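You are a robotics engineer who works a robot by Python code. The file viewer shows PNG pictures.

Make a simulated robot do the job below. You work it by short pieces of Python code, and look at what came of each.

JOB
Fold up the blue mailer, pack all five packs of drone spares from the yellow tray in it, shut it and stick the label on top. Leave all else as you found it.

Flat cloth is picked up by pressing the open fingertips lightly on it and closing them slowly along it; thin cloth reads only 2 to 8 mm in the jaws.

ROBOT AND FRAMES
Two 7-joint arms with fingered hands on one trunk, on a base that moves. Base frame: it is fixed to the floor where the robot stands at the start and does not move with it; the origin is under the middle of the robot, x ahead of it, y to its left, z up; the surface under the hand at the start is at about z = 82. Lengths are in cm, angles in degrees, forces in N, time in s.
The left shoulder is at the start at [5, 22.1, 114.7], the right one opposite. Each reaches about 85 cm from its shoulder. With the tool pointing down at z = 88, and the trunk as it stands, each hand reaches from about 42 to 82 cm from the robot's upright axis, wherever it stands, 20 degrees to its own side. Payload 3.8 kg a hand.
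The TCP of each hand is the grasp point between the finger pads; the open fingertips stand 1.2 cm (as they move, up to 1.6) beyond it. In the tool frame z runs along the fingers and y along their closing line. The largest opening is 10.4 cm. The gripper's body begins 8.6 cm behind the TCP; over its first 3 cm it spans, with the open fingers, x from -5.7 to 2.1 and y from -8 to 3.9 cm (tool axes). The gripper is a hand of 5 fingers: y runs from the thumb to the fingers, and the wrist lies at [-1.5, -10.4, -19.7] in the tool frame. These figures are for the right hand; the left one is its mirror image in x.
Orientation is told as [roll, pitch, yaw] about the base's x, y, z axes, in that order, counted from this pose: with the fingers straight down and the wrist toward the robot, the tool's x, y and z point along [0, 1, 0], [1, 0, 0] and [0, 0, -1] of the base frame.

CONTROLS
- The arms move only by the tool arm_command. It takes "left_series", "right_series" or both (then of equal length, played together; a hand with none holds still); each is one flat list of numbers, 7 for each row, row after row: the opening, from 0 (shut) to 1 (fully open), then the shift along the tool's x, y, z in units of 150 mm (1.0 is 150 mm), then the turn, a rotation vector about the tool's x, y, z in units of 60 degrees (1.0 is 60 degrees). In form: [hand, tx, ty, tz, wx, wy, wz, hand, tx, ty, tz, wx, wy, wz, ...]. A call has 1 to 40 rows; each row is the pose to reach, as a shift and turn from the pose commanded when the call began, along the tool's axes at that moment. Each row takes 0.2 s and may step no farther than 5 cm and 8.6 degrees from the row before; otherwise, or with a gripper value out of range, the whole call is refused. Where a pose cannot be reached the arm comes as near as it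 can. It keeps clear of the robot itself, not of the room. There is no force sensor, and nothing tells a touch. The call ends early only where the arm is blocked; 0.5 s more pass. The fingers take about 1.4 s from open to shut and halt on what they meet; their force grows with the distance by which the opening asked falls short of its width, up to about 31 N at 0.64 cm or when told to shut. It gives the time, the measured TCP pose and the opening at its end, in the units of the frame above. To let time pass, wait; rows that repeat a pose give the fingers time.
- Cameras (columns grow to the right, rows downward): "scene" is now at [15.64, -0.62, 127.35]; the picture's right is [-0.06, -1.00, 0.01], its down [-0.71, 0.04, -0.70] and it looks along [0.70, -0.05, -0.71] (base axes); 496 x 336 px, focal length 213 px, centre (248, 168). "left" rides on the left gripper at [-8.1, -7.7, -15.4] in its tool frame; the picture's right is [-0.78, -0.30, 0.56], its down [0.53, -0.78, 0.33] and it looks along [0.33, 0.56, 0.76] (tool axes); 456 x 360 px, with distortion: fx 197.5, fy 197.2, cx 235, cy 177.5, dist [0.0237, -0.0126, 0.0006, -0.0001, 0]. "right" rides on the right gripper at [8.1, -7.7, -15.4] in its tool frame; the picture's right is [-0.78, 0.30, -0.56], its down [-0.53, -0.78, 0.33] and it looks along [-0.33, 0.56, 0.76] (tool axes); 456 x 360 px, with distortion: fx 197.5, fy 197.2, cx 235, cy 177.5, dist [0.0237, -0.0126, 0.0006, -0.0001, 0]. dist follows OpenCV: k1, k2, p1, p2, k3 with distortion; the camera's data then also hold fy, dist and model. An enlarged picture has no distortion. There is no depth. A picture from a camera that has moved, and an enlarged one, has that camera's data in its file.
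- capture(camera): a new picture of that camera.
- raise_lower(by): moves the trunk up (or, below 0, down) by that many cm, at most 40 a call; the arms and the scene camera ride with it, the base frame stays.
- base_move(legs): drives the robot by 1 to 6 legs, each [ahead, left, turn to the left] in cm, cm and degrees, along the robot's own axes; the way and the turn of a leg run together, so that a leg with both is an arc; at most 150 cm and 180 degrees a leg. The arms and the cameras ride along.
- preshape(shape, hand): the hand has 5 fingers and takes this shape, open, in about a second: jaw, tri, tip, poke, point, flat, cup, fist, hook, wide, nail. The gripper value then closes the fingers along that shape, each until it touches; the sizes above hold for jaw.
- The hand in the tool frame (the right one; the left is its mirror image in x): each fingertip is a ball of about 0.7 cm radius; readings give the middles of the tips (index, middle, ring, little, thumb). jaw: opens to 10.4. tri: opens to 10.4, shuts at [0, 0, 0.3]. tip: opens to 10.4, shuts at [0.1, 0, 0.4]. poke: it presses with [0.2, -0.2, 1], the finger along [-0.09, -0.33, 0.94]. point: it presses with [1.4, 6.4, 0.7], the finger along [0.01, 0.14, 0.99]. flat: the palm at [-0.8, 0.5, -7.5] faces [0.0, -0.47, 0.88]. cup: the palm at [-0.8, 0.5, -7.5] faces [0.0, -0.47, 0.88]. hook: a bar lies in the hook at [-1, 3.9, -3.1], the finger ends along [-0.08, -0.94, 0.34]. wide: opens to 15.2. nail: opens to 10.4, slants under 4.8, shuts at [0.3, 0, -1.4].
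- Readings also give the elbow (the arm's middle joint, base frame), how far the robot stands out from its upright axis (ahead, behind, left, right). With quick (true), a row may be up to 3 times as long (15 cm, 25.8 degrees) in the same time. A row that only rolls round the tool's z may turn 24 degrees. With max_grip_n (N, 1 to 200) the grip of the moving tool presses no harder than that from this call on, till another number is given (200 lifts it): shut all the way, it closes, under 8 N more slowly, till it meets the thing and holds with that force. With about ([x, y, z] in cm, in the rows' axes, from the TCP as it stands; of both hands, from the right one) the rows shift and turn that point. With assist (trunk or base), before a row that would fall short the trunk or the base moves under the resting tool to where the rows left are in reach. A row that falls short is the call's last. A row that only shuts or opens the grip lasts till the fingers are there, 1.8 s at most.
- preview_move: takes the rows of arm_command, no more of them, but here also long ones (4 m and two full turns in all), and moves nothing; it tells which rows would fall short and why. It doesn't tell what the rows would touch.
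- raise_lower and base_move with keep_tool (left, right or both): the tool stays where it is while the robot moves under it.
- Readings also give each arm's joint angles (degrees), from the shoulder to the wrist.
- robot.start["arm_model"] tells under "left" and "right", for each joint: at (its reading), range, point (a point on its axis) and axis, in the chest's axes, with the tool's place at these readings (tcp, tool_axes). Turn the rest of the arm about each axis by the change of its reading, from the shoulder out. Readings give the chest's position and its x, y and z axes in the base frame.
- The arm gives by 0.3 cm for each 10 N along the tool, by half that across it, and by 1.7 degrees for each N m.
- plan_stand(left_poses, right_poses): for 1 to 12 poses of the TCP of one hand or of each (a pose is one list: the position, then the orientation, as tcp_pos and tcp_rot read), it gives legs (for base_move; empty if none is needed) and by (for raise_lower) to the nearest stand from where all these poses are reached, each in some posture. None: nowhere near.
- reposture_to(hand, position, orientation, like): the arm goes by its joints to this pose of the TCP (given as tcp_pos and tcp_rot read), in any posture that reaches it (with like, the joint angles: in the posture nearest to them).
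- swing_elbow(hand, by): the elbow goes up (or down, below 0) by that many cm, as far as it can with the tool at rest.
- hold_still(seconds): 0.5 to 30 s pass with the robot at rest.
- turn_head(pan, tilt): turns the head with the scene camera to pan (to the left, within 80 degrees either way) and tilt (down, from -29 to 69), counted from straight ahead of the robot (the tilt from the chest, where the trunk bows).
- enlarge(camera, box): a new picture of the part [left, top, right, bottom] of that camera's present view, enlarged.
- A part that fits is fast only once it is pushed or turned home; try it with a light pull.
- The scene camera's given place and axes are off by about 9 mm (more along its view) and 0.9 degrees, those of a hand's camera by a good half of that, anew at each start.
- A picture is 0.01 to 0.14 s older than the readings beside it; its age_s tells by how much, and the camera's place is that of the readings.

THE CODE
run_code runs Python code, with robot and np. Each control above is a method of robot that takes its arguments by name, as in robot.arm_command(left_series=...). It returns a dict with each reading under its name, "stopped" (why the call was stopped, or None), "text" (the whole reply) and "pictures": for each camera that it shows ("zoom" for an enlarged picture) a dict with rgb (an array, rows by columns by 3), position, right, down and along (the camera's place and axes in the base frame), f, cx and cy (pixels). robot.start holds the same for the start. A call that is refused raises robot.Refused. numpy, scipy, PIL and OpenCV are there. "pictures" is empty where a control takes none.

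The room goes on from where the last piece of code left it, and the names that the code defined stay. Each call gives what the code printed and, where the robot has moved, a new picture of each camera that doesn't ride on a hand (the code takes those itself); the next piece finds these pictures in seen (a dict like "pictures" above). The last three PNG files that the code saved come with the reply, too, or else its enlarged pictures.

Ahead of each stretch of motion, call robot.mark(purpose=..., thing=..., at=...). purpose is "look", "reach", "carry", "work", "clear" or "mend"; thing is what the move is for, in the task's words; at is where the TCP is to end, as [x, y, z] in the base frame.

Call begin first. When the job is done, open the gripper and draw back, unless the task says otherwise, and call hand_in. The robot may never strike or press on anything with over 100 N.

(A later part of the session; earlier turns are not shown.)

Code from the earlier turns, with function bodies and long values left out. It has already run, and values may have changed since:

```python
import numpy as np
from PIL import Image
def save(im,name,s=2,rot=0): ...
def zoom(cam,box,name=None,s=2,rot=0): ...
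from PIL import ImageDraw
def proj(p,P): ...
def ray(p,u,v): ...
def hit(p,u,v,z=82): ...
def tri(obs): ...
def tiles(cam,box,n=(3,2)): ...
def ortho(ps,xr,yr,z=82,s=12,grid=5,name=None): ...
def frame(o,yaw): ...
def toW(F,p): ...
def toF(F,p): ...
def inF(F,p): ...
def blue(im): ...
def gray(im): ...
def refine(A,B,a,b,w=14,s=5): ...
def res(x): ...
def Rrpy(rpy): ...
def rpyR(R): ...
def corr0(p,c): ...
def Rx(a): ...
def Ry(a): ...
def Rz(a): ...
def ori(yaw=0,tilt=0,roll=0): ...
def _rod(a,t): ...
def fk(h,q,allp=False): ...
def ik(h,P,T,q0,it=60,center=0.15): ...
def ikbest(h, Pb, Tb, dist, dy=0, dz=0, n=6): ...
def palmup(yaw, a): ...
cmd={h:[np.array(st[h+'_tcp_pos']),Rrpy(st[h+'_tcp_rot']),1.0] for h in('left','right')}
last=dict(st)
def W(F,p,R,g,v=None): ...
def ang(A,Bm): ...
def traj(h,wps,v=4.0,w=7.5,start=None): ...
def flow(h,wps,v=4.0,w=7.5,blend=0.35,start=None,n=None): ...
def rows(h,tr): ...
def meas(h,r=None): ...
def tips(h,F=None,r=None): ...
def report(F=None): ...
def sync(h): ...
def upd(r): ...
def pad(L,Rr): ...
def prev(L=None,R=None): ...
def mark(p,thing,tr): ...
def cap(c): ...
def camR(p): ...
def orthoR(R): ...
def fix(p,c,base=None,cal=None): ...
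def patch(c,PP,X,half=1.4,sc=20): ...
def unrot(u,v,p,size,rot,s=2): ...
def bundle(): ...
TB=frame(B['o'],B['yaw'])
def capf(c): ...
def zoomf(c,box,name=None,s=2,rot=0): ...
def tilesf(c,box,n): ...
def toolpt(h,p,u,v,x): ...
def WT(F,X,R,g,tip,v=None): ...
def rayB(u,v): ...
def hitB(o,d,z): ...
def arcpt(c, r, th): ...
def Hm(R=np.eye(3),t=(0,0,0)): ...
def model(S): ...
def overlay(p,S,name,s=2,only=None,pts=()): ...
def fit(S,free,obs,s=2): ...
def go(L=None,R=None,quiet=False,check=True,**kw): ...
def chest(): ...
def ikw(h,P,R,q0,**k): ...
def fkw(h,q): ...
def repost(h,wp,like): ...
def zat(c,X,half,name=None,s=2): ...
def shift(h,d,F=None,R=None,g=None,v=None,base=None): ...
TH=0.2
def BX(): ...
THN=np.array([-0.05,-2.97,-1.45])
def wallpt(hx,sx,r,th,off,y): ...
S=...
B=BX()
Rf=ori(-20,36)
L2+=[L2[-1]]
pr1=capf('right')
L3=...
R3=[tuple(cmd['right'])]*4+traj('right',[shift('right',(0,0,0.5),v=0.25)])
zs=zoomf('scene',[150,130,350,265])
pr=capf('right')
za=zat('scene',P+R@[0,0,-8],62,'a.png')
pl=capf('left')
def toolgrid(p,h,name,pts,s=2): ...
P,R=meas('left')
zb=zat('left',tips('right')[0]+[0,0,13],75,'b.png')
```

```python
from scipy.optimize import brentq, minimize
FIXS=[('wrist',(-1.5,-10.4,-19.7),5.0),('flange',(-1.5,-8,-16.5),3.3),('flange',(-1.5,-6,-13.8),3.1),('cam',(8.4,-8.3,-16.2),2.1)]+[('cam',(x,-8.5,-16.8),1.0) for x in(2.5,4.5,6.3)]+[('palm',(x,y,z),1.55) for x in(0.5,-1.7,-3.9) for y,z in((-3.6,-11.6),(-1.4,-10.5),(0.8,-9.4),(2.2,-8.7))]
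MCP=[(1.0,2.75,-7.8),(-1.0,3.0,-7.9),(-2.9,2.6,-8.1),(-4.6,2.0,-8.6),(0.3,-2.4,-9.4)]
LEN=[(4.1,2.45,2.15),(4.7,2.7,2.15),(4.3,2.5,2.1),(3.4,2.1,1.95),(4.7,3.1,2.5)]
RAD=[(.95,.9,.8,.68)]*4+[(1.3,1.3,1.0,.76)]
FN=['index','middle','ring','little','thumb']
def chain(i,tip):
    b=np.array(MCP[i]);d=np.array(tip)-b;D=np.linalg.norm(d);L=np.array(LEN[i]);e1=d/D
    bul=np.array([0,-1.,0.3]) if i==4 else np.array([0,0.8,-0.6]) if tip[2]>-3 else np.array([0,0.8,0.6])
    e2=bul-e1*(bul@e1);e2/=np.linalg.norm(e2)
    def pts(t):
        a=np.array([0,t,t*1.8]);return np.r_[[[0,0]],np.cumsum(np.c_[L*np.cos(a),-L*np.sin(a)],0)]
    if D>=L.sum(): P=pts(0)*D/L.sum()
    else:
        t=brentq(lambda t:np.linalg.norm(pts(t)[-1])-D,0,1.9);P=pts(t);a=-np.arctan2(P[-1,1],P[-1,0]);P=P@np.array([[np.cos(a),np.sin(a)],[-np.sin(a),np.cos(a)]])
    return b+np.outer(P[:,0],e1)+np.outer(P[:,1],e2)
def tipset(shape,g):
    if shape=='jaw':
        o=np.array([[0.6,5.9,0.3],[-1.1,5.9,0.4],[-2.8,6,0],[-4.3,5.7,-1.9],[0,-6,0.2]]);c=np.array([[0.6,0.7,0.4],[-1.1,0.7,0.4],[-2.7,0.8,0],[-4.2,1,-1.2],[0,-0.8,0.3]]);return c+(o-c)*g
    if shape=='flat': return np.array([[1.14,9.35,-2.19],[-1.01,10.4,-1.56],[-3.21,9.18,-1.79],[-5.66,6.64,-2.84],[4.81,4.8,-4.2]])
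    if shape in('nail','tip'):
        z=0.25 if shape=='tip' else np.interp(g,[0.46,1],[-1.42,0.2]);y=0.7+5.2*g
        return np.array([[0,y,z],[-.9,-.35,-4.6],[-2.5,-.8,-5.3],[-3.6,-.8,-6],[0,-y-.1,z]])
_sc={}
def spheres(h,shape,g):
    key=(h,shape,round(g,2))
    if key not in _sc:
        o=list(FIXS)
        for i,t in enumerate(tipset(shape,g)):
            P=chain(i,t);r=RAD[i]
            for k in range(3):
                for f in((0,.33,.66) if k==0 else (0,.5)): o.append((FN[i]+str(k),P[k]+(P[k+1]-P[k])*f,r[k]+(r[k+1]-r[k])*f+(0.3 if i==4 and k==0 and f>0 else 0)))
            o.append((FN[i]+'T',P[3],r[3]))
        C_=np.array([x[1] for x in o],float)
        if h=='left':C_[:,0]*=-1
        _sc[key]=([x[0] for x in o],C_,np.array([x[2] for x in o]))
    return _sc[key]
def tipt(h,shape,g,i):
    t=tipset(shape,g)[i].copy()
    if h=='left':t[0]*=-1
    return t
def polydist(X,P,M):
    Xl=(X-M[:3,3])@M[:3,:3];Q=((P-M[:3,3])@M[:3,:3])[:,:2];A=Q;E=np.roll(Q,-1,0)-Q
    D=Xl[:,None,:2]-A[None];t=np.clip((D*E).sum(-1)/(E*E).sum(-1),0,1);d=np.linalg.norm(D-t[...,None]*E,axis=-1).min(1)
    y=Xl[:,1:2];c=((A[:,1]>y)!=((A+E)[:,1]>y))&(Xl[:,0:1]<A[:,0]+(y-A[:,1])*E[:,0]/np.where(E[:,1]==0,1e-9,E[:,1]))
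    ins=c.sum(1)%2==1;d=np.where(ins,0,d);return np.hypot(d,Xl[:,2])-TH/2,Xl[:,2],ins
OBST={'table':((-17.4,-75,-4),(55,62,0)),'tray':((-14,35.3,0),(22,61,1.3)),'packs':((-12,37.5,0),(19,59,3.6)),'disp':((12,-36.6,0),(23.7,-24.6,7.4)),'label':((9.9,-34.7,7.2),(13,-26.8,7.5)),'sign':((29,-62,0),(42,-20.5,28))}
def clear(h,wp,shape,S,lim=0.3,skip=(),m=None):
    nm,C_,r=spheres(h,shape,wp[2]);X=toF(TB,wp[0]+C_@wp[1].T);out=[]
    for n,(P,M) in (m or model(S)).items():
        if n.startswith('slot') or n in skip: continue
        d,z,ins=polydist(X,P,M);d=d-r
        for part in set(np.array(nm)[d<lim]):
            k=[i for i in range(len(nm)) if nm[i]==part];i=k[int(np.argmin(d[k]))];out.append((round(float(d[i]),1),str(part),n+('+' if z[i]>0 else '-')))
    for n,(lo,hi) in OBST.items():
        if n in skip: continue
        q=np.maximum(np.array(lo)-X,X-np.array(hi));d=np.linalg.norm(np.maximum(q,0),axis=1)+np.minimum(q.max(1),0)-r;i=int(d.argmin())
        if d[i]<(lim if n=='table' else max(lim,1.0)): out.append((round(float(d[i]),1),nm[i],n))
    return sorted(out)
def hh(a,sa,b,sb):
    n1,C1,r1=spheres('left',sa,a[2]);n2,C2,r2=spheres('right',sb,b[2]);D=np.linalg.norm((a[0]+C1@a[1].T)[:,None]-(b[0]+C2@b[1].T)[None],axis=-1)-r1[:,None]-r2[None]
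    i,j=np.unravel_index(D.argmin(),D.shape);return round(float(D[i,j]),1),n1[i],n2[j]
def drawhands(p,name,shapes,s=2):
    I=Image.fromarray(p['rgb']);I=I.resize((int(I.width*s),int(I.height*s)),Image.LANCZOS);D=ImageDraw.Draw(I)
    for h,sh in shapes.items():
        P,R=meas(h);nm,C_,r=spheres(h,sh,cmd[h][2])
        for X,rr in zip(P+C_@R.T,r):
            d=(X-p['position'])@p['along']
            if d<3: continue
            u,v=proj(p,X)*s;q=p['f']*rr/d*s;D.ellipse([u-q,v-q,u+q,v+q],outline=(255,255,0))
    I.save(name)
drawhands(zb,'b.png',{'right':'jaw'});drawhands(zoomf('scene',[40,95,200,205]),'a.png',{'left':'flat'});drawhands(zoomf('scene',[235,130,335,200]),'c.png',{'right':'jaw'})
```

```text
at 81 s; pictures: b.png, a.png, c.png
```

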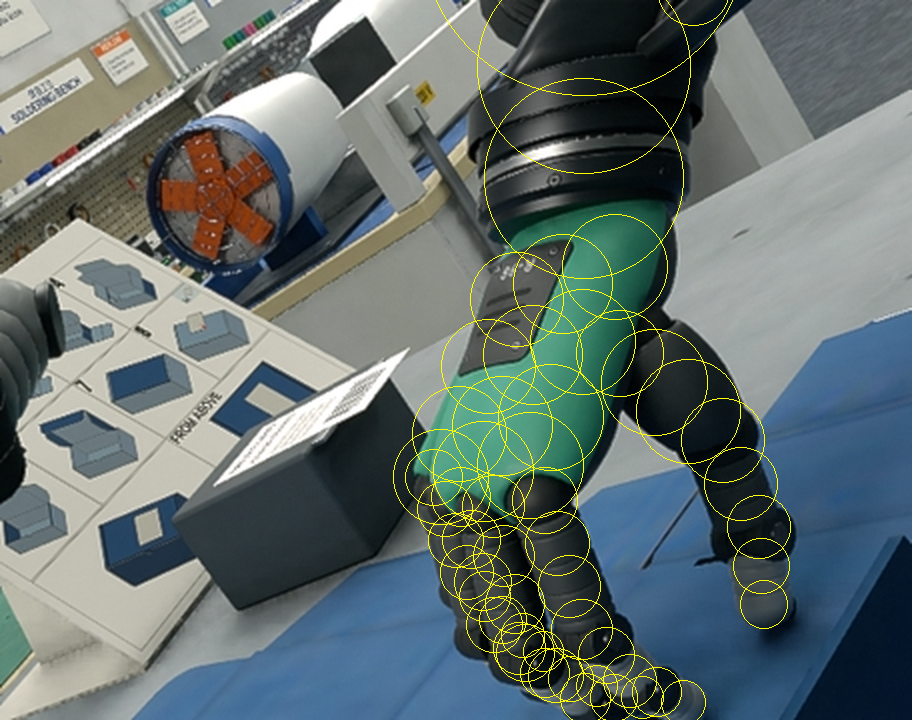

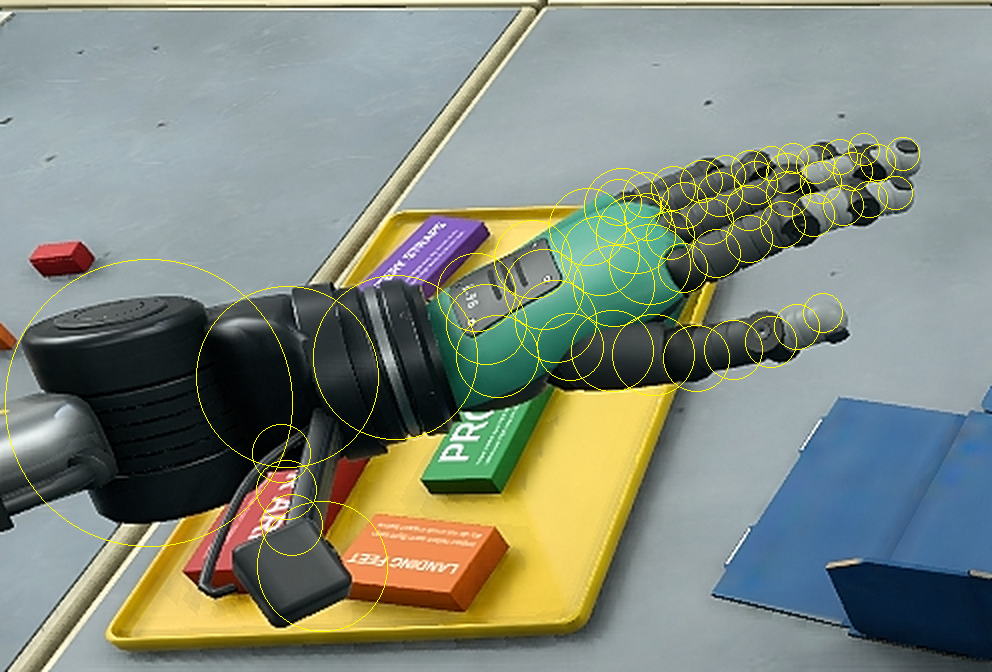

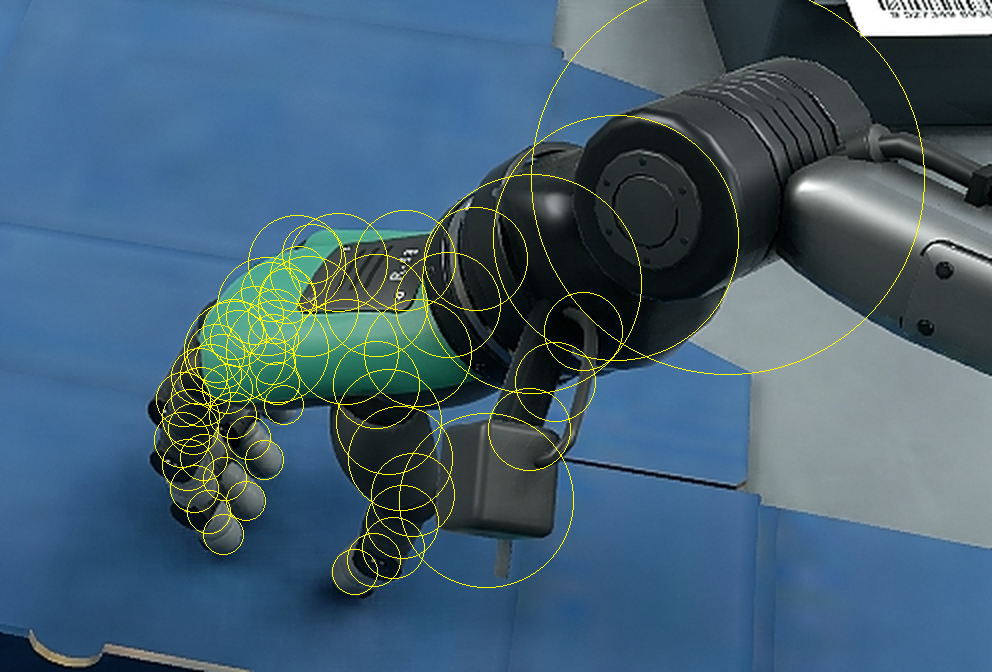

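```python
FIXS[3]=('cam',(8.8,-8.6,-16.6),2.1);_sc.clear()
_model=model
def model(S):
    o=_model(S)
    if S.get('tip'):
        T=Hm(t=(-17.4,0,0))@Hm(Ry(-S['tip']))@Hm(t=(17.4,0,0)); o={n:(P@T[:3,:3].T+T[:3,3],T@M) for n,(P,M) in o.items()}
    return o
def flat(psi,p,rho=0): return Rz(psi)@Ry(p)@Rx(rho)@ori(0,40)
TT=tipt('left','flat',1,4)
St={**S,'tip':16,'K':-8,'lid':-5}
mt=model(St);print(toF(B,toW(TB,mt['K'][0])).round(1),toF(B,toW(TB,mt['eKL'][0])).round(1),toF(B,toW(TB,mt['dL'][0])).round(1),toF(B,toW(TB,mt['iL'][0][[0,11]])).round(1))
for X,R in[((14,11,2.3),flat(-80,15)),((14,11,2.3),flat(-90,15)),((14,11,2.3),flat(-80,15,15)),((14,14,2.3),flat(-80,15)),((14,19,2.5),flat(-80,18)),((14,25,3),flat(-80,20))]:
    wp=WT(B,X,R,1,TT);print(X,clear('left',wp,'flat',St,0.5),toF(B,wp[0]+wp[1]@[1.5,-10.4,-19.7]).round(0))
def backpose(th,psi,p,rho,r=6.4,y=10.8): return WT(B,wallpt(8.2,1,r,th,0.87,y),flat(psi,p,rho),1,TT)
for th in(25,35,45,60,75,90,105,120,133):
    best=[]
    m=model({**S,'K':th})
    for psi in(-70,-78,-86,-94):
        for p in(8,12,16,22,28,35):
            for rho in(-20,0,20):
                wp=backpose(th,psi,p,rho);c=[x for x in clear('left',wp,'flat',S,0.3,m=m) if not(x[1] in('thumbT','thumb2') and x[2]=='K-' and x[0]>-0.2)]
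                wr=toF(B,wp[0]+wp[1]@[1.5,-10.4,-19.7]);reach=np.linalg.norm(wr-[-37,23,36])
                best.append((round(sum((0.3-x[0])*(0.4 if x[2][0]=='e' else 1) for x in c)+max(0,reach-54)*0.15+abs(rho)*0.002,2),psi,p,rho,round(reach),c[:3]))
    best.sort(key=lambda b:b[0]);print(th,*best[:2],sep='\n   ')
```

```text
[[  7.7 -12.5   3.6]
 [  7.5  12.2   5.2]
 [ 15.2  12.2   6.2]
 [ 15.4 -12.5   4.7]] [[ 7.7 12.2  5.2]
 [ 7.7 20.   5.7]
 [13.4 20.   6.5]
 [14.6 17.5  6.5]
 [15.1 12.2  6.2]] [[15.5 11.6  6.2]
 [15.8 13.1  6.3]
 [16.8 14.8  6.4]
 [18.9 16.6  6.6]
 [21.9 18.4  6.9]
 [27.9 18.4  7.2]
 [30.5 11.7  6.9]] [[ 7.1 21.   5.6]
 [ 6.7 28.6  6. ]]
(14, 11, 2.3) [(-0.4, 'palm', 'dL-'), (-0.2, 'cam', 'iL+')] [17. 32. 10.]
(14, 11, 2.3) [(-0.5, 'palm', 'dL-'), (0.5, 'middle0', 'dL-')] [20. 31. 10.]
(14, 11, 2.3) [(-1.3, 'palm', 'dL+'), (-1.2, 'cam', 'iL+'), (-1.0, 'little0', 'dL-'), (-0.9, 'middle0', 'dL-'), (-0.9, 'ring0', 'dL-'), (-0.5, 'little1', 'dL-'), (-0.3, 'index0', 'dL-'), (-0.2, 'middle0', 'lid-'), (-0.1, 'ring1', 'lid-'), (0.0, 'ring1', 'dL-'), (0.1, 'index0', 'lid-'), (0.1, 'little1', 'lid-'), (0.1, 'ring0', 'lid-'), (0.2, 'index1', 'lid-'), (0.2, 'middle1', 'lid-'), (0.3, 'little2', 'dL-'), (0.3, 'little2', 'lid-'), (0.5, 'palm', 'eKL-')] [16. 32. 11.]
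(14, 14, 2.3) [(0.4, 'palm', 'dL-'), (0.5, 'cam', 'iL+')] [17. 35. 10.]
(14, 19, 2.5) [] [17. 40. 11.]
(14, 25, 3) [] [17. 45. 12.]
25
   (np.float64(3.68), -70, 8, -20, 60, [(-2.4, 'littleT', 'table'), (0.2, 'palm', 'eKL-'), (0.3, 'thumb0', 'eKL-')])
   (np.float64(4.16), -70, 12, -20, 59, [(-2.5, 'littleT', 'table'), (-0.2, 'thumb0', 'eKL-'), (0.1, 'palm', 'dL-')])
35
   (np.float64(2.13), -94, 8, 0, 66, [(-0.1, 'palm', 'dL-')])
   (np.float64(2.25), -86, 8, 0, 63, [(-0.5, 'palm', 'dL-'), (0.2, 'index0', 'dL-')])
45
   (np.float64(1.21), -86, 8, 0, 62, [])
   (np.float64(1.31), -86, 12, 0, 61, [(0.1, 'palm', 'dL-')])
60
   (np.float64(0.44), -78, 16, 0, 57, [(0.2, 'thumb2', 'eKL-'), (0.3, 'thumb0', 'eKL-'), (0.3, 'thumb1', 'eKL-')])
   (np.float64(0.53), -78, 12, 0, 57, [(0.2, 'thumb2', 'eKL-')])
75
   (0.04, -78, 12, 20, 54, [(0.3, 'thumb2', 'eKL-')])
   (0.04, -86, 35, 20, 54, [])
90
   (0.0, -86, 35, 0, 54, [(0.3, 'thumb2', 'eKL-')])
   (0.04, -78, 35, 20, 50, [(0.3, 'thumb2', 'eKL-')])
105
   (0.0, -86, 28, 0, 53, [(0.3, 'thumb2', 'eKL-')])
   (0.0, -86, 35, 0, 52, [(0.3, 'thumb2', 'eKL-')])
120
   (0.0, -86, 35, 0, 51, [])
   (0.0, -94, 28, 0, 54, [])
133
   (0.0, -86, 35, 0, 50, [])
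   (0.0, -94, 22, 0, 54, [(0.3, 'thumb2', 'eKL-')])
at 81 s; pictures: none, as the robot has not moved
```

```python
def drive(F,xy,hd,keep=None):
    x,y,h0=last['robot x, y, heading'];t=toW(F,(xy[0],xy[1],0));dphi=F['yaw']+hd-h0
    d=Rz(-(h0+dphi/2))@np.array([t[0]-x,t[1]-y,0]);d/=np.sinc(np.radians(dphi/2)/np.pi)
    kw={'keep_tool':keep} if keep else {}
    r=upd(robot.base_move(legs=[[float(d[0]),float(d[1]),float(dphi)]],**kw));x,y,h1=r['robot x, y, heading']
    print('drive',d.round(1),round(dphi,1),r['stopped'],toF(F,(x,y,0))[:2].round(1),round(h1-F['yaw'],1),[l for l in r['text'].split('\n') if not l.startswith(('t:','left_','right_','trunk','robot x','stands','chest','head'))])
robot.mark(purpose='reach',thing='blue mailer: back wall',at=[float(x) for x in toW(B,(13,24,12))])
drive(B,(-39.5,2),0,'right');report(B)
r=upd(robot.raise_lower(by=-8,keep_tool='both'));print(r['stopped'],toF(B,r['chest position']),r['chest axes'])
upd(robot.turn_head(pan=0,tilt=50))
sync('left');sync('right');report(B)
overlay(zoomf('scene',[80,60,416,290]),S,'a.png')
```

```text
drive [13.  13.4  0. ] -13.1 None [-39.6   2. ] -0.1 []
left tcp [12.81 23.43 16.09] off [17.81  3.43  0.09] 13.0deg w 0.02 q [55, 70, -76, 90, -4, 36, 70]
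right tcp [ 1.59 -5.02  1.46] off [0.06 0.03 0.31] 0.4deg w 3.24 q [48, 47, -72, 102, 75, -46, -29]
None [-39.11062157   2.00046902  35.34      ] [[0.8557, -0.5042, -0.1167], [0.5076, 0.8616, 0.0], [0.1006, -0.0592, 0.9932]]
left tcp [12.72 23.41 16.14] off [0. 0. 0.] 0.0deg w 0.02 q [66, 79, -74, 102, -10, 34, 84]
right tcp [ 1.67 -5.12  1.39] off [0. 0. 0.] 0.0deg w 3.17 q [55, 53, -67, 115, 76, -54, -20]
at 88 s; pictures: scene, a.png
```

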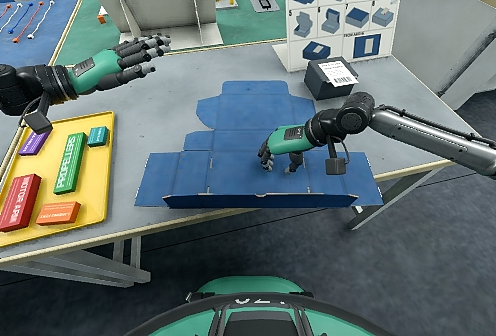

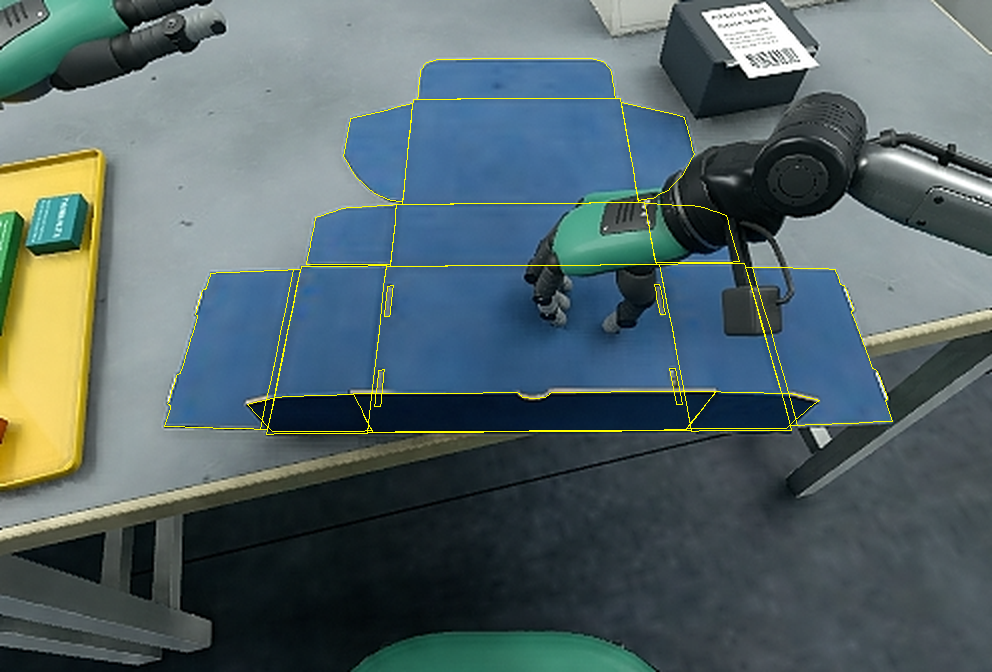

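```python
RT=tipt('right','jaw',0.3,4)
Rt=ori(85,20)
w0=WT(B,(-6.1,-19.5,1.05),Rt,0.3,RT);w1=WT(B,(-6.1,-19.5,0.1),Rt,0.3,RT)
print(clear('right',w0,'jaw',S,0.8));print(clear('right',w1,'jaw',St,0.8))
R1=flow('right',[shift('right',(0,0,1.5),B),WT(B,(-5,-17,3.5),Rt,0.3,RT),WT(B,(-6.1,-19.5,1.6),Rt,0.3,RT)],v=3.5,blend=0.15)
L1=flow('left',[WT(B,(14,27.5,7),flat(-76,17),1,TT),WT(B,(14,26.8,3.3),flat(-80,19),1,TT)],v=3.5)
for w in L1: print(clear('left',w,'flat',St,0.8),end='')
for w in R1: print(clear('right',w,'jaw',S,0.3),end='')
L2=flow('left',[WT(B,(14,19,2.6),flat(-80,17),1,TT),WT(B,(14,14,2.4),flat(-80,15),1,TT)],v=2.5,start=L1[-1])
print();prev(L1+L2,R1)
```

```text
[(0.1, 'thumbT', 'sR+'), (0.6, 'thumbT', 'pR+'), (0.8, 'thumb2', 'pR+'), (0.8, 'thumb2', 'sR+')]
[(-0.0, 'thumbT', 'sR+'), (0.6, 'thumbT', 'pR+'), (0.7, 'thumb2', 'sR+'), (0.8, 'ringT', 'sR+'), (0.8, 'thumb2', 'pR+')]
[][][][][][][][][][][][][][][]
PREVIEW 15 rows: every row is in reach
left fingertips at the last pose, as now bent (base frame): [[70.4, -18.1, 84.8], [72.1, -19.9, 84.8], [74.5, -19.8, 84.9], [77.5, -18.2, 85.0], [69.4, -12.9, 85.3]]
right fingertips at the last pose, as now bent (base frame): [[36.6, -26.8, 85.2], [38.0, -27.8, 85.2], [39.4, -28.7, 85.6], [40.4, -29.8, 86.8], [34.6, -30.7, 83.7]]
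at 88 s; pictures: scene
```

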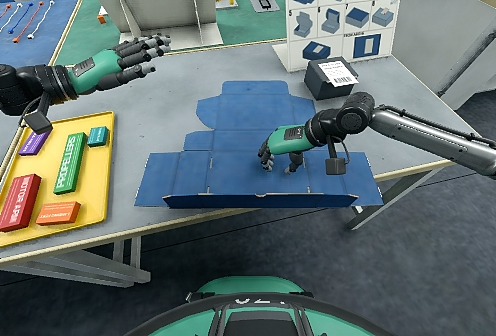

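```python
mark('reach','blue mailer: overhanging corner and back wall',R1); go(L1,R1)
sync('right')
R2=flow('right',[WT(B,(-6.15,-19.5,0.0),Rt,0.3,RT)],v=0.3)
mark('work','blue mailer: tip it over the table edge',R2); go(R=R2)
print(tips('right',B)[4].round(2),tips('left',B).round(1))
zs=zoomf('scene',[80,40,416,270]);overlay(zs,St,'a.png');pl=capf('left');overlay(pl,St,'b.png')
```

```text
left tcp [14.39 26.54 -2.36] off [-0.16  0.06 -0.02] 0.2deg w 0.02 q [71, 40, -82, 32, -33, 77, 72]
right tcp [-19.72 -14.56   2.62] off [ 0.1   0.19 -0.04] 0.3deg w 3.23 q [32, 85, -55, 119, 136, -44, -90]
left tcp [14.39 26.53 -2.37] off [-0.16  0.05 -0.03] 0.2deg w 0.02 q [71, 39, -82, 32, -33, 77, 72]
right tcp [-19.94 -14.79   1.25] off [-0.08 -0.05  0.19] 0.1deg w 2.97 q [31, 84, -56, 117, 136, -44, -92]
[ -6.06 -19.45   0.21] [[18.3 22.4  3.3]
 [20.7 21.6  3.2]
 [22.6 22.9  3.4]
 [24.4 25.9  3.6]
 [14.7 26.2  4.1]]
at 93 s; pictures: scene, a.png, b.png
```

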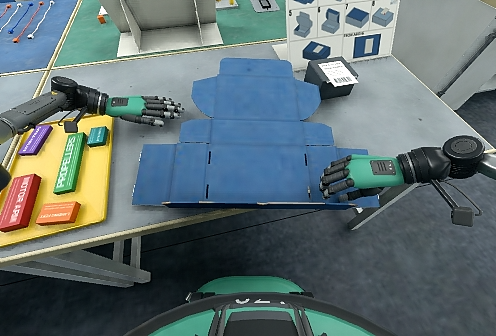

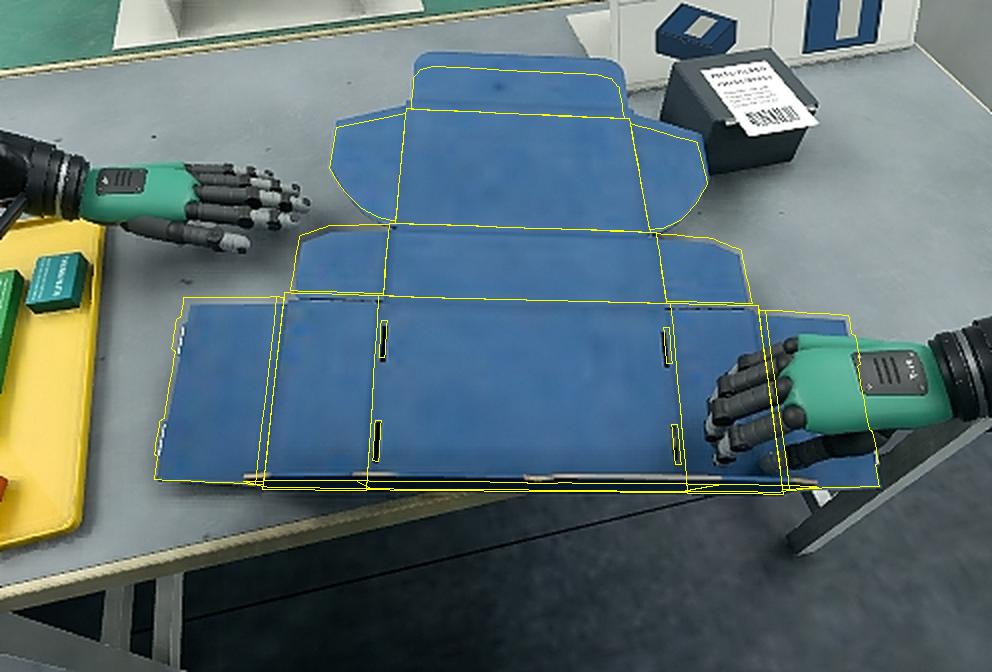

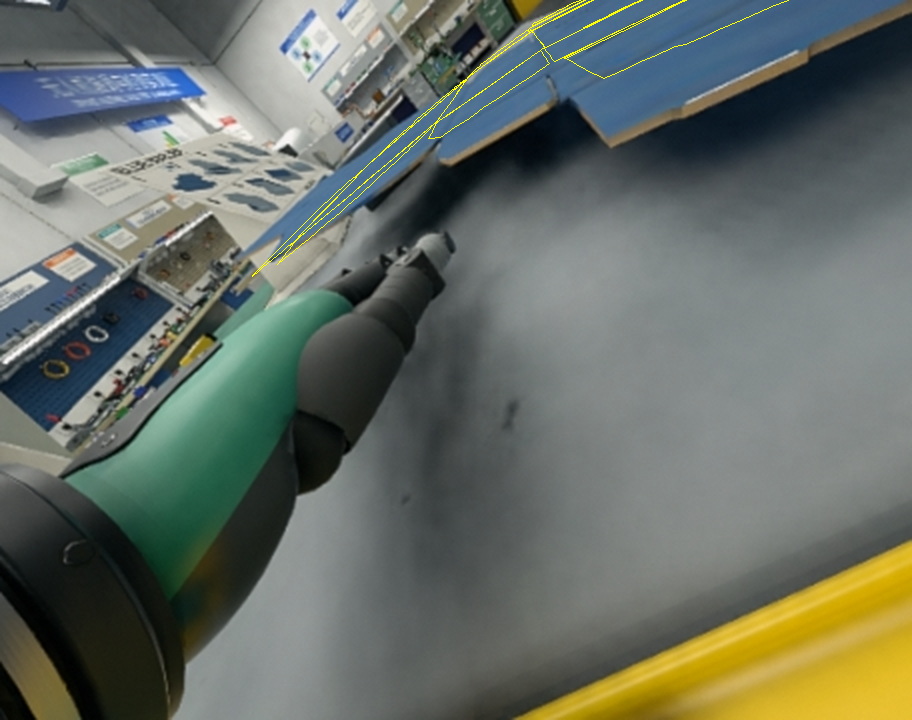

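```python
print(last['left_fingertips'])
St=fit(St,['tip','K','lid','sL','x','y'],[(zs,'iL',11,184,305),(zs,'iL',2,156,480),(zs,'iR',2,850,322),(zs,'eKL',2,299,243),(zs,'lid',2,410,107),(zs,'lid',3,630,117),(zs,'dL',5,335,121),(zs,'eKR',2,743,254),(pl,'iL',11,608,139),(pl,'eKL',2,440,157)])
mt=model(St);print(toF(B,toW(TB,mt['K'][0])).round(1),toF(B,toW(TB,mt['eKL'][0])).round(1),toF(B,toW(TB,mt['dL'][0])).round(1),toF(B,toW(TB,mt['iL'][0][[0,11]])).round(1))
drawhands(zoomf('scene',[30,75,200,150]),'a.png',{'left':'flat'});drawhands(zoomf('left',[140,90,260,190]),'b.png',{'left':'flat'})
for X,R in[((14,11,2.0),flat(-80,14)),((14,14,2.0),flat(-80,14)),((14,16,2.0),flat(-80,15)),((14,19,2.2),flat(-80,17))]:
    wp=WT(B,X,R,1,TT);print(X,clear('left',wp,'flat',St,0.6))
```

```text
[[-1.16, 9.58, -2.43], [1.05, 10.64, -1.93], [3.15, 9.84, -2.41], [5.49, 7.47, -3.57], [-4.04, 5.8, -4.72]]
{'tip': 12.88, 'K': -1.44, 'lid': -6.15, 'sL': -0.44, 'x': -10.19, 'y': 0.88} resid [0.44 0.11 0.49 0.27 0.39 0.17 0.58 0.31 0.32 0.48]
[[  7.8 -12.4   3. ]
 [  7.6  12.3   4.2]
 [ 15.2  12.2   5.7]
 [ 15.4 -12.4   4.5]] [[ 7.9 12.3  4.3]
 [ 7.8 20.   4.6]
 [13.5 20.   5.8]
 [14.7 17.5  5.9]
 [15.1 12.2  5.7]] [[15.6 11.7  5.7]
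 [15.8 13.2  5.8]
 [16.9 14.9  6. ]
 [19.  16.7  6.3]
 [22.  18.4  6.6]
 [27.9 18.4  7.1]
 [30.5 11.7  7. ]] [[ 7.3 21.1  4.5]
 [ 6.9 28.7  4.8]]
(14, 11, 2.0) [(-0.5, 'palm', 'dL-'), (0.4, 'cam', 'iL+'), (0.4, 'thumb1', 'table'), (0.5, 'index0', 'dL-'), (0.5, 'middle0', 'dL-')]
(14, 14, 2.0) [(0.4, 'palm', 'dL-'), (0.4, 'thumb1', 'table')]
(14, 16, 2.0) [(0.5, 'thumb1', 'table')]
(14, 19, 2.2) []
at 93 s; pictures: a.png, b.png
```

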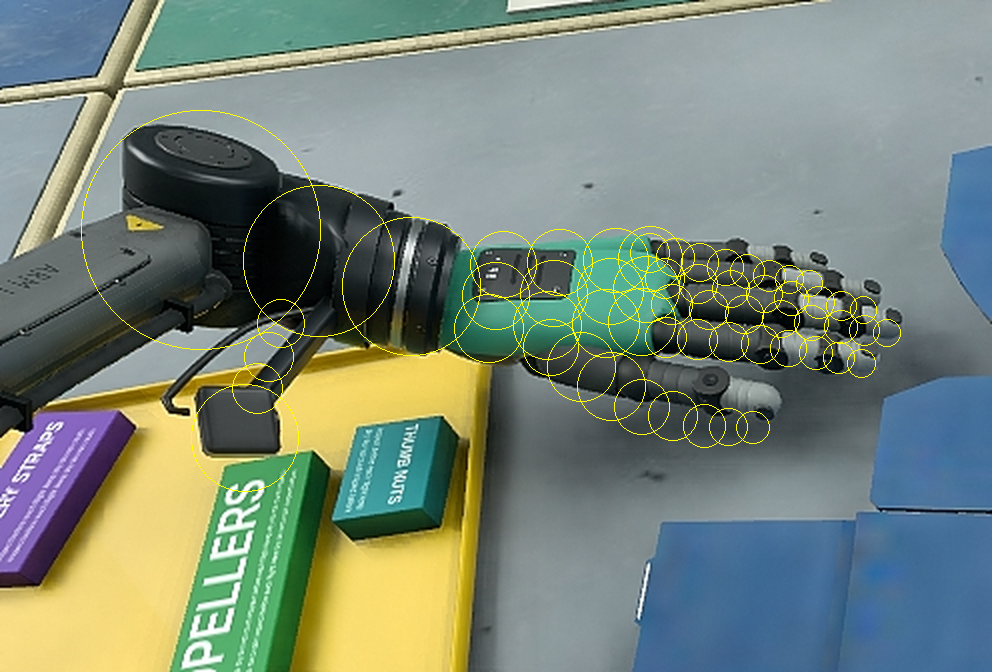

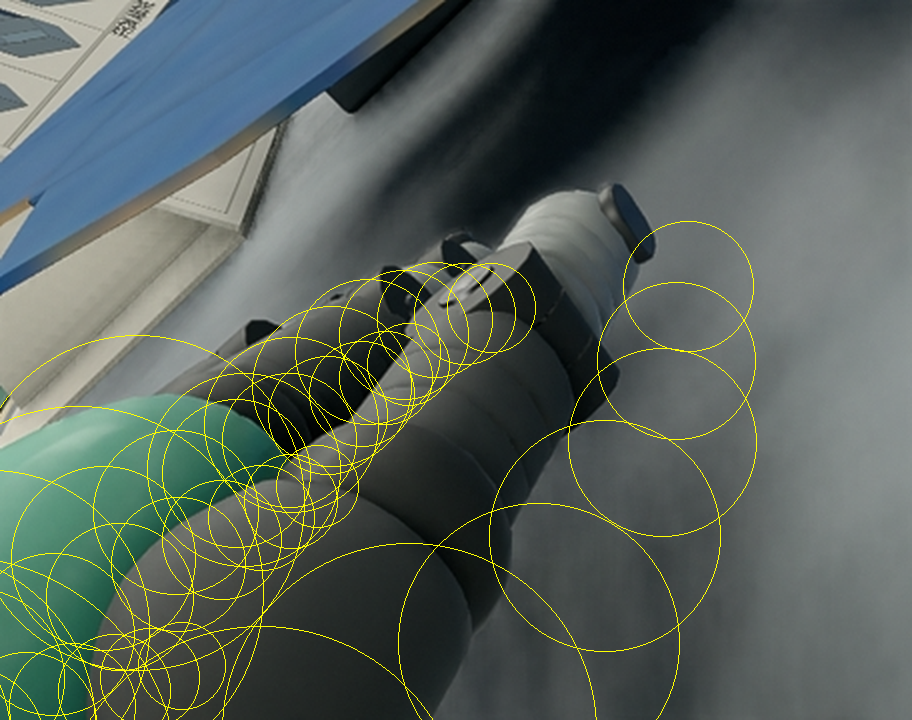

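```python
_tipset=tipset
def tipset(shape,g):
    if shape=='flat': return np.array([[1.16,9.58,-2.43],[-1.05,10.64,-1.93],[-3.15,9.84,-2.41],[-5.49,7.47,-3.57],[4.04,5.8,-4.72]])
    return _tipset(shape,g)
_sc.clear();TT=tipt('left','flat',1,4)
for X,R in[((14,11,2.2),flat(-80,14)),((14,13,2.3),flat(-80,14)),((14,16,2.4),flat(-80,15)),((14,19,2.6),flat(-80,17))]:
    wp=WT(B,X,R,1,TT);print(X,clear('left',wp,'flat',St,0.6))
def backpose(th,psi,p,rho,r=6.4,y=10.8): return WT(B,wallpt(8.2,1,r,th,0.87,y),flat(psi,p,rho),1,TT)
plan=[(35,-80,12,0,6.4,12),(45,-79,11,0,6.4,11),(60,-80,14,0,6.4,10.6),(75,-82,22,0,6.4,10.4),(90,-85,28,0,6.4,10.2),(105,-86,30,0,6.4,10),(120,-86,30,0,6.4,10),(130,-86,30,0,6.4,10)]
RM_=tipt('right','jaw',1,1)
hold=WT(B,(-3.8,6,0.9),ori(45,0),1.0,RM_)
print('hold',clear('right',hold,'jaw',S,0.5))
for pl_ in plan:
    wp=backpose(*pl_);Sx={**S,'K':pl_[0]};print(pl_[0],clear('left',wp,'flat',Sx,0.3),hh(wp,'flat',hold,'jaw'),[c for c in clear('right',hold,'jaw',Sx,1.0) if c[2][0] in'Kldt' and c[2]!='table'])
L2=flow('left',[WT(B,(14,19,2.6),flat(-80,17),1,TT),WT(B,(14,13,2.4),flat(-80,14),1,TT)],v=2.5)
L3=flow('left',[backpose(*p_) for p_ in plan],v=1.2,start=L2[-1],blend=0.1)
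R3=flow('right',[shift('right',(0,0,2.0),B),WT(B,(-3,-8,6.5),ori(70,8),0.6,RM_*[1,.6,1]),WT(B,(-3.3,4,11),ori(50,0),1.0,RM_),WT(B,(-3.8,6,0.9),ori(45,0),1.0,RM_)],v=3.5,blend=0.15)
prev(L2+L3,R3)
```

```text
(14, 11, 2.2) [(-0.2, 'cam', 'iL+'), (0.3, 'palm', 'dL-'), (0.5, 'thumb1', 'table')]
(14, 13, 2.3) [(0.3, 'cam', 'iL+'), (0.6, 'thumb1', 'table')]
(14, 16, 2.4) []
(14, 19, 2.6) []
hold [(0.0, 'middleT', 'base+'), (0.1, 'indexT', 'base+'), (0.2, 'middleT', 'table'), (0.4, 'index0', 'F+'), (0.4, 'ringT', 'base+')]
35 [(0.0, 'thumbT', 'K-'), (0.1, 'thumbT', 'eKL-'), (0.2, 'thumb0', 'eKL-'), (0.2, 'thumb2', 'eKL-')] (16.3, 'thumbT', 'littleT') []
45 [(0.0, 'thumbT', 'K-'), (0.2, 'thumb2', 'K-'), (0.2, 'thumb2', 'eKL-'), (0.3, 'palm', 'dL-'), (0.3, 'thumb0', 'eKL-')] (15.3, 'thumbT', 'littleT') []
60 [(0.0, 'thumbT', 'K-'), (0.1, 'thumb2', 'K-'), (0.2, 'thumb2', 'eKL-'), (0.3, 'thumb0', 'eKL-')] (14.2, 'thumbT', 'littleT') []
75 [(0.0, 'thumbT', 'K-'), (0.1, 'thumb2', 'K-'), (0.1, 'thumb2', 'eKL-'), (0.3, 'thumb1', 'eKL-')] (13.0, 'thumbT', 'littleT') []
90 [(0.0, 'thumbT', 'K-'), (0.1, 'thumb2', 'K-'), (0.3, 'thumb2', 'eKL-')] (11.6, 'thumbT', 'littleT') []
105 [(0.0, 'thumbT', 'K-'), (0.2, 'thumb2', 'K-')] (10.1, 'thumbT', 'middle1') []
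120 [(0.0, 'thumbT', 'K-'), (0.2, 'thumb2', 'K-')] (8.6, 'thumbT', 'middle1') []
130 [(0.0, 'thumbT', 'K-'), (0.2, 'thumb2', 'K-')] (7.6, 'thumbT', 'middle1') [(-0.7, 'wrist', 'tuck+')]
PREVIEW 21 rows: right hand would fall short: row 7 (row 7: joint 4 at its end (1 is at the shoulder); short by 3.4 cm and 6.0 degrees; another posture of the arm reaches the last pose; with assist the robot looks for a place from which the rows are in reach)
left fingertips at the last pose, as now bent (base frame): [[59.5, -15.8, 86.0], [61.0, -17.7, 85.6], [63.4, -17.9, 86.0], [66.5, -16.7, 86.8], [58.9, -10.7, 87.5]]
right fingertips at the last pose, as now bent (base frame): [[45.5, -9.3, 83.0], [45.8, -11.0, 83.0], [46.4, -12.5, 83.4], [46.9, -13.9, 84.6], [41.3, -11.1, 83.1]]
at 93 s; pictures: scene
```

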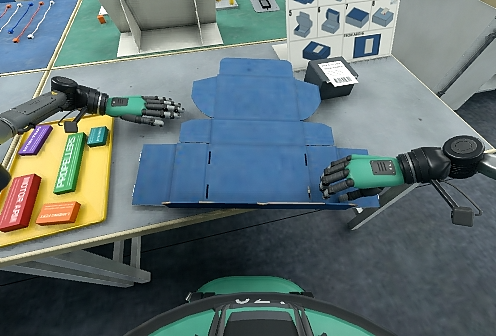

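```python
mK=model({**S,'K':128,'lid':3});res_=[]
for yaw in(20,30,40,50,60,75,90):
  for tilt in(0,10,20,30,40):
    for g in(0.0,0.2):
      for x in(-5.5,-4.5,-3.5,-2.5):
        for y in(2,6):
            R=ori(yaw,tilt);T_=tipset('jaw',g);i=int(np.argmin((T_@R.T)[:,2]-[.68,.68,.68,.68,.76]))
            wp=WT(B,(x,y,0.95),R,g,T_[i]);c=[k for k in clear('right',wp,'jaw',S,1.2,m=mK) if not k[2].startswith(('base','table'))]
            q,e,mg,_=ikw('right',wp[0],wp[1],last['right_joint angles'],it=25)
            if e<0.3: res_.append((min([k[0] for k in c]+[1.2]),round(mg),yaw,tilt,g,x,y,i,c[:3]))
res_=[r for r in res_ if r[1]>6];res_.sort(key=lambda r:-r[0]);print(*res_[:16],sep='\n')
```

```text
(0.1, 8, 20, 0, 0.2, -5.5, 2, 1, [(0.1, 'thumbT', 'F-'), (0.4, 'thumb0', 'F-'), (0.5, 'wrist', 'tuck+')])
(0.1, 14, 20, 0, 0.2, -5.5, 6, 1, [(0.1, 'thumbT', 'F-'), (0.4, 'thumb0', 'F-'), (0.5, 'wrist', 'tuck+')])
(-0.3, 7, 30, 0, 0.2, -5.5, 2, 1, [(-0.3, 'wrist', 'tuck+'), (0.0, 'thumbT', 'F-'), (0.3, 'thumb0', 'F-')])
(-0.3, 12, 30, 0, 0.2, -5.5, 6, 1, [(-0.3, 'wrist', 'tuck+'), (0.0, 'thumbT', 'F-'), (0.2, 'thumb0', 'F-')])
(-0.5, 12, 20, 30, 0.2, -2.5, 2, 4, [(-0.5, 'palm', 'lid+'), (-0.3, 'thumb0', 'F+'), (-0.1, 'middle1', 'lid+')])
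(-0.5, 13, 20, 30, 0.2, -2.5, 6, 4, [(-0.5, 'palm', 'lid+'), (-0.4, 'thumb0', 'F+'), (-0.1, 'middle1', 'lid+')])
(-0.5, 9, 30, 20, 0.0, -3.5, 2, 4, [(-0.5, 'palm', 'lid+'), (-0.4, 'thumb0', 'F+'), (0.0, 'little0', 'lid+')])
(-0.5, 12, 50, 30, 0.0, -3.5, 2, 4, [(-0.5, 'thumb0', 'F+'), (-0.4, 'palm', 'lid+'), (-0.2, 'flange', 'F-')])
(-0.5, 15, 50, 30, 0.0, -3.5, 6, 4, [(-0.5, 'thumb0', 'F+'), (-0.4, 'palm', 'lid+'), (-0.2, 'flange', 'F-')])
(-0.6, 11, 20, 40, 0.0, -5.5, 2, 4, [(-0.6, 'thumb1', 'F-'), (-0.6, 'thumb2', 'F+'), (-0.1, 'palm', 'F-')])
(-0.6, 16, 20, 40, 0.0, -5.5, 6, 4, [(-0.6, 'thumb1', 'F-'), (-0.6, 'thumb2', 'F+'), (0.0, 'palm', 'F-')])
(-0.6, 13, 30, 20, 0.0, -3.5, 6, 4, [(-0.6, 'thumb0', 'F+'), (-0.5, 'palm', 'lid+'), (0.0, 'little0', 'lid+')])
(-0.6, 10, 40, 30, 0.0, -2.5, 2, 4, [(-0.6, 'palm', 'lid+'), (-0.2, 'little0', 'lid+'), (-0.1, 'thumb0', 'F+')])
(-0.6, 14, 40, 30, 0.0, -2.5, 6, 4, [(-0.6, 'palm', 'lid+'), (-0.2, 'little0', 'lid+'), (-0.1, 'thumb0', 'F+')])
(-0.6, 14, 40, 40, 0.2, -2.5, 2, 4, [(-0.6, 'flange', 'F-'), (-0.6, 'thumb0', 'F+'), (-0.5, 'palm', 'F+')])
(-0.6, 17, 40, 40, 0.2, -2.5, 6, 4, [(-0.6, 'flange', 'F-'), (-0.6, 'thumb0', 'F+'), (-0.5, 'palm', 'F+')])
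at 93 s; pictures: none, as the robot has not moved
```

```python
L2=flow('left',[WT(B,(14,19,2.7),flat(-80,17),1,TT),WT(B,(14,12.8,2.5),flat(-80,15),1,TT)],v=2.5)
mark('reach','blue mailer: back wall',L2); go(L2)
RT0=tipt('right','jaw',0.06,4);Rh=ori(42,24)
R3=flow('right',[shift('right',(0.2,0,2.2),B),WT(B,(-2,-8,5.5),ori(70,22),0.1,RT0),WT(B,(-2.6,5.5,4.2),Rh,0.06,RT0),WT(B,(-2.9,6,2.8),Rh,0.06,RT0)],v=3.5,blend=0.15)
R3+=traj('right',[WT(B,(-2.9,6,1.0),Rh,0.06,RT0,0.5),WT(B,(-2.9,6,0.4),Rh,0.06,RT0,0.3)],start=R3[-1])
Sq={**St,'tip':11.5}
for w in R3[2:-5]: print([c for c in clear('right',w,'jaw',Sq,0.4)][:2],end='')
print(clear('right',R3[-3],'jaw',{**S,'K':128},0.5))
zs=zoomf('scene',[80,40,416,270],'a.png')
```

```text
left tcp [10.63 13.19 -4.31] off [ 0.01  0.01 -0.08] 0.3deg w 0.02 q [66, 39, -82, 54, -33, 58, 80]
right tcp [-19.84 -14.74   1.26] off [0.02 0.01 0.2 ] 0.2deg w 3.29 q [31, 84, -56, 118, 136, -44, -92]
[][][][][][][][][(0.2, 'thumbT', 'base+')][(-1.0, 'palm', 'lid+'), (-0.6, 'little0', 'lid+'), (-0.0, 'ring0', 'lid+'), (0.0, 'thumbT', 'base+'), (0.2, 'thumbT', 'table'), (0.3, 'thumb0', 'F+')]
at 95 s; pictures: scene, a.png
```

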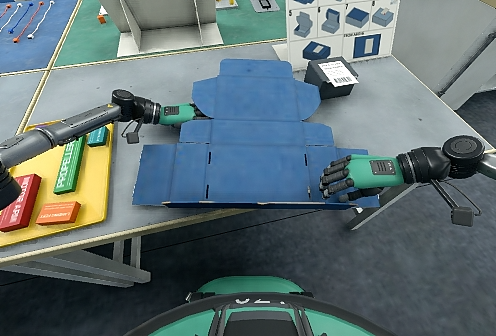

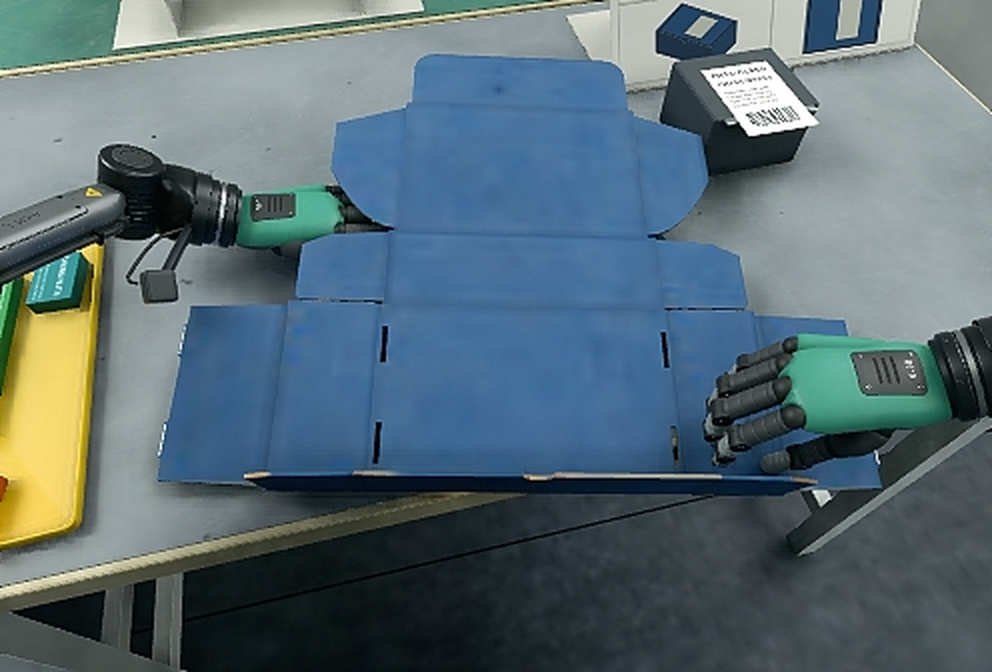

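```python
Rh=ori(38,24)
R3=flow('right',[shift('right',(0.2,0,2.2),B),WT(B,(-2,-8,5.5),ori(70,22),0.1,RT0),WT(B,(-2.6,5.5,4.2),Rh,0.06,RT0),WT(B,(-3.1,6,2.8),Rh,0.06,RT0)],v=3.5,blend=0.15)
R3+=traj('right',[WT(B,(-3.2,6,1.0),Rh,0.06,RT0,0.5),WT(B,(-3.2,6,0.45),Rh,0.06,RT0,0.3)],start=R3[-1])
mark('reach','blue mailer: hold the base',R3); go(R=R3)
print(tips('right',B).round(2))
S.update(K=28,lid=-4)
zs=zoomf('scene',[80,40,416,270]);overlay(zs,S,'a.png');pr=capf('right');overlay(pr,S,'b.png')
```

```text
left tcp [10.42 13.3  -4.45] off [-0.21  0.13 -0.22] 0.3deg w 0.02 q [67, 39, -84, 54, -31, 57, 79]
right tcp [-11.09   7.65   1.97] off [-0.03 -0.14  0.8 ] 0.4deg w 0.6 q [17, 35, -57, 132, -6, -52, 38]
[[-2.03  7.57  2.01]
 [-1.    6.16  2.04]
 [-0.01  4.9   2.49]
 [ 0.64  3.43  3.62]
 [-2.75  6.1   1.56]]
at 99 s; pictures: scene, a.png, b.png
```

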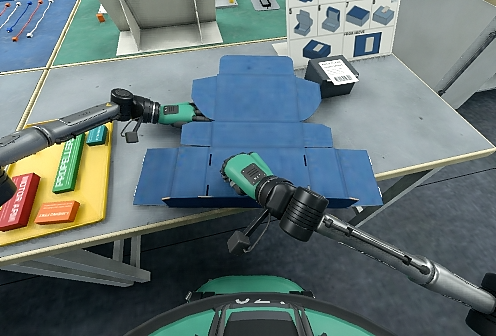

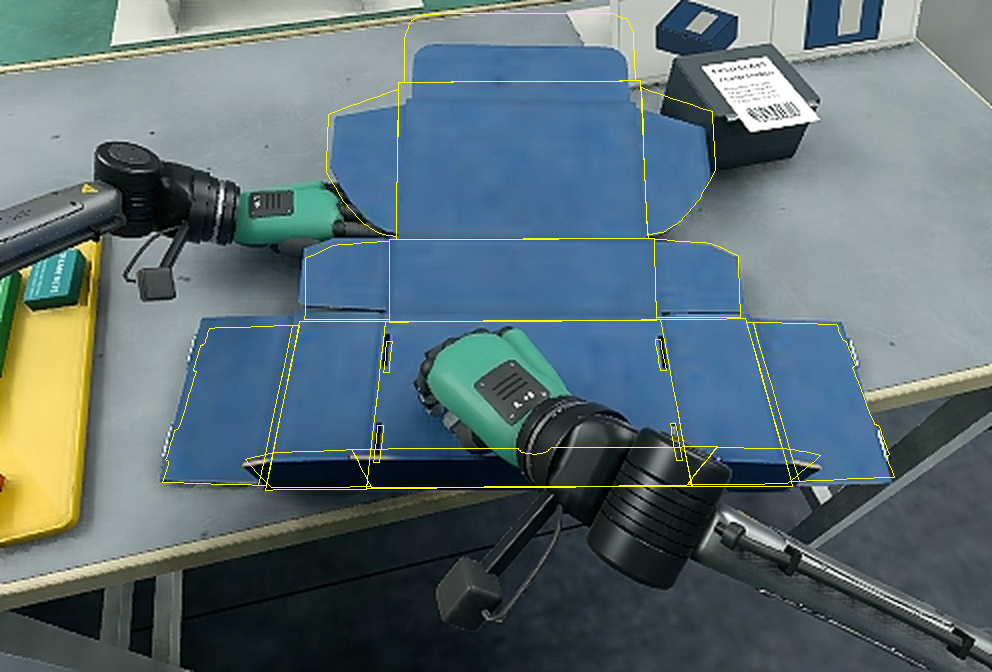

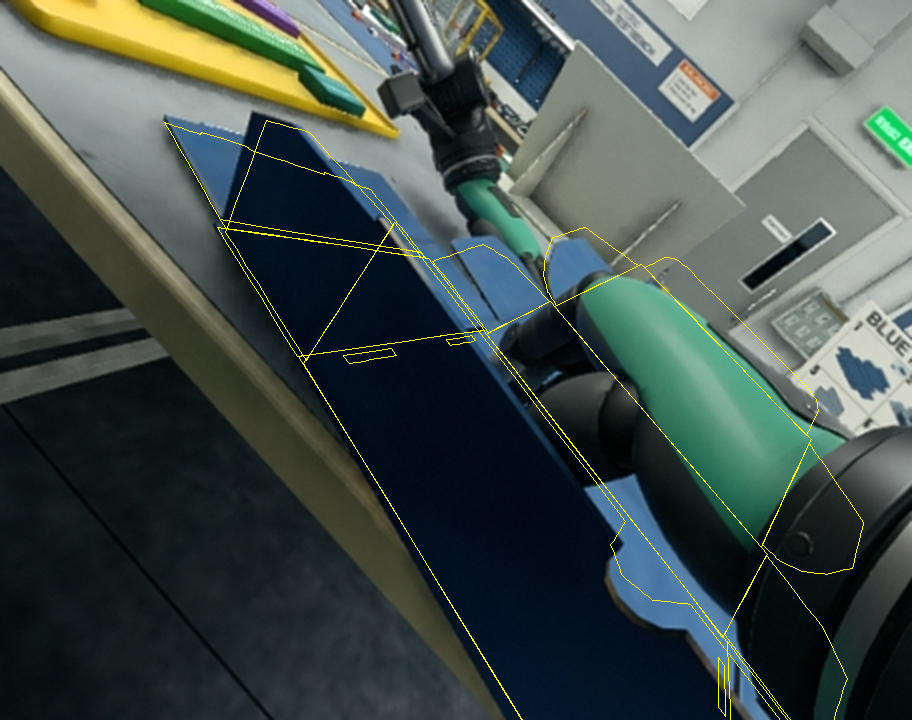

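```python
R4=traj('right',[WT(B,(-3.2,6,-0.05),Rh,0.06,RT0,0.25)])
plan=[(36,-80,13,0,6.5,11.8),(46,-79,12,0,6.6,11),(60,-80,15,0,6.6,10.6),(75,-82,22,0,6.6,10.4),(90,-85,28,0,6.6,10.2)]
L3=[tuple(cmd['left'])]+flow('left',[backpose(*p_) for p_ in plan],v=1.3,blend=0.1)
mark('work','blue mailer: fold the back wall up',L3); go(L3,R4)
print(tips('right',B).round(2)[4],tips('left',B).round(2)[4])
S.update(K=90,lid=0)
zs=zoomf('scene',[80,10,416,240]);overlay(zs,S,'a.png');pr=capf('right');overlay(pr,S,'b.png');pl=capf('left');overlay(pl,S,'c.png')
```

```text
left tcp [ 5.83 12.79  1.03] off [ 0.15 -0.01  0.15] 0.5deg w 0.02 q [81, 49, -95, 81, -46, 49, 102]
right tcp [-11.04   7.77   1.77] off [ 0.03 -0.01  1.1 ] 0.7deg w 0.67 q [17, 35, -57, 131, -6, -51, 38]
[-3.2   6.1   1.08] [ 9.18 10.35  6.96]
at 101 s; pictures: scene, a.png, b.png, c.png
```

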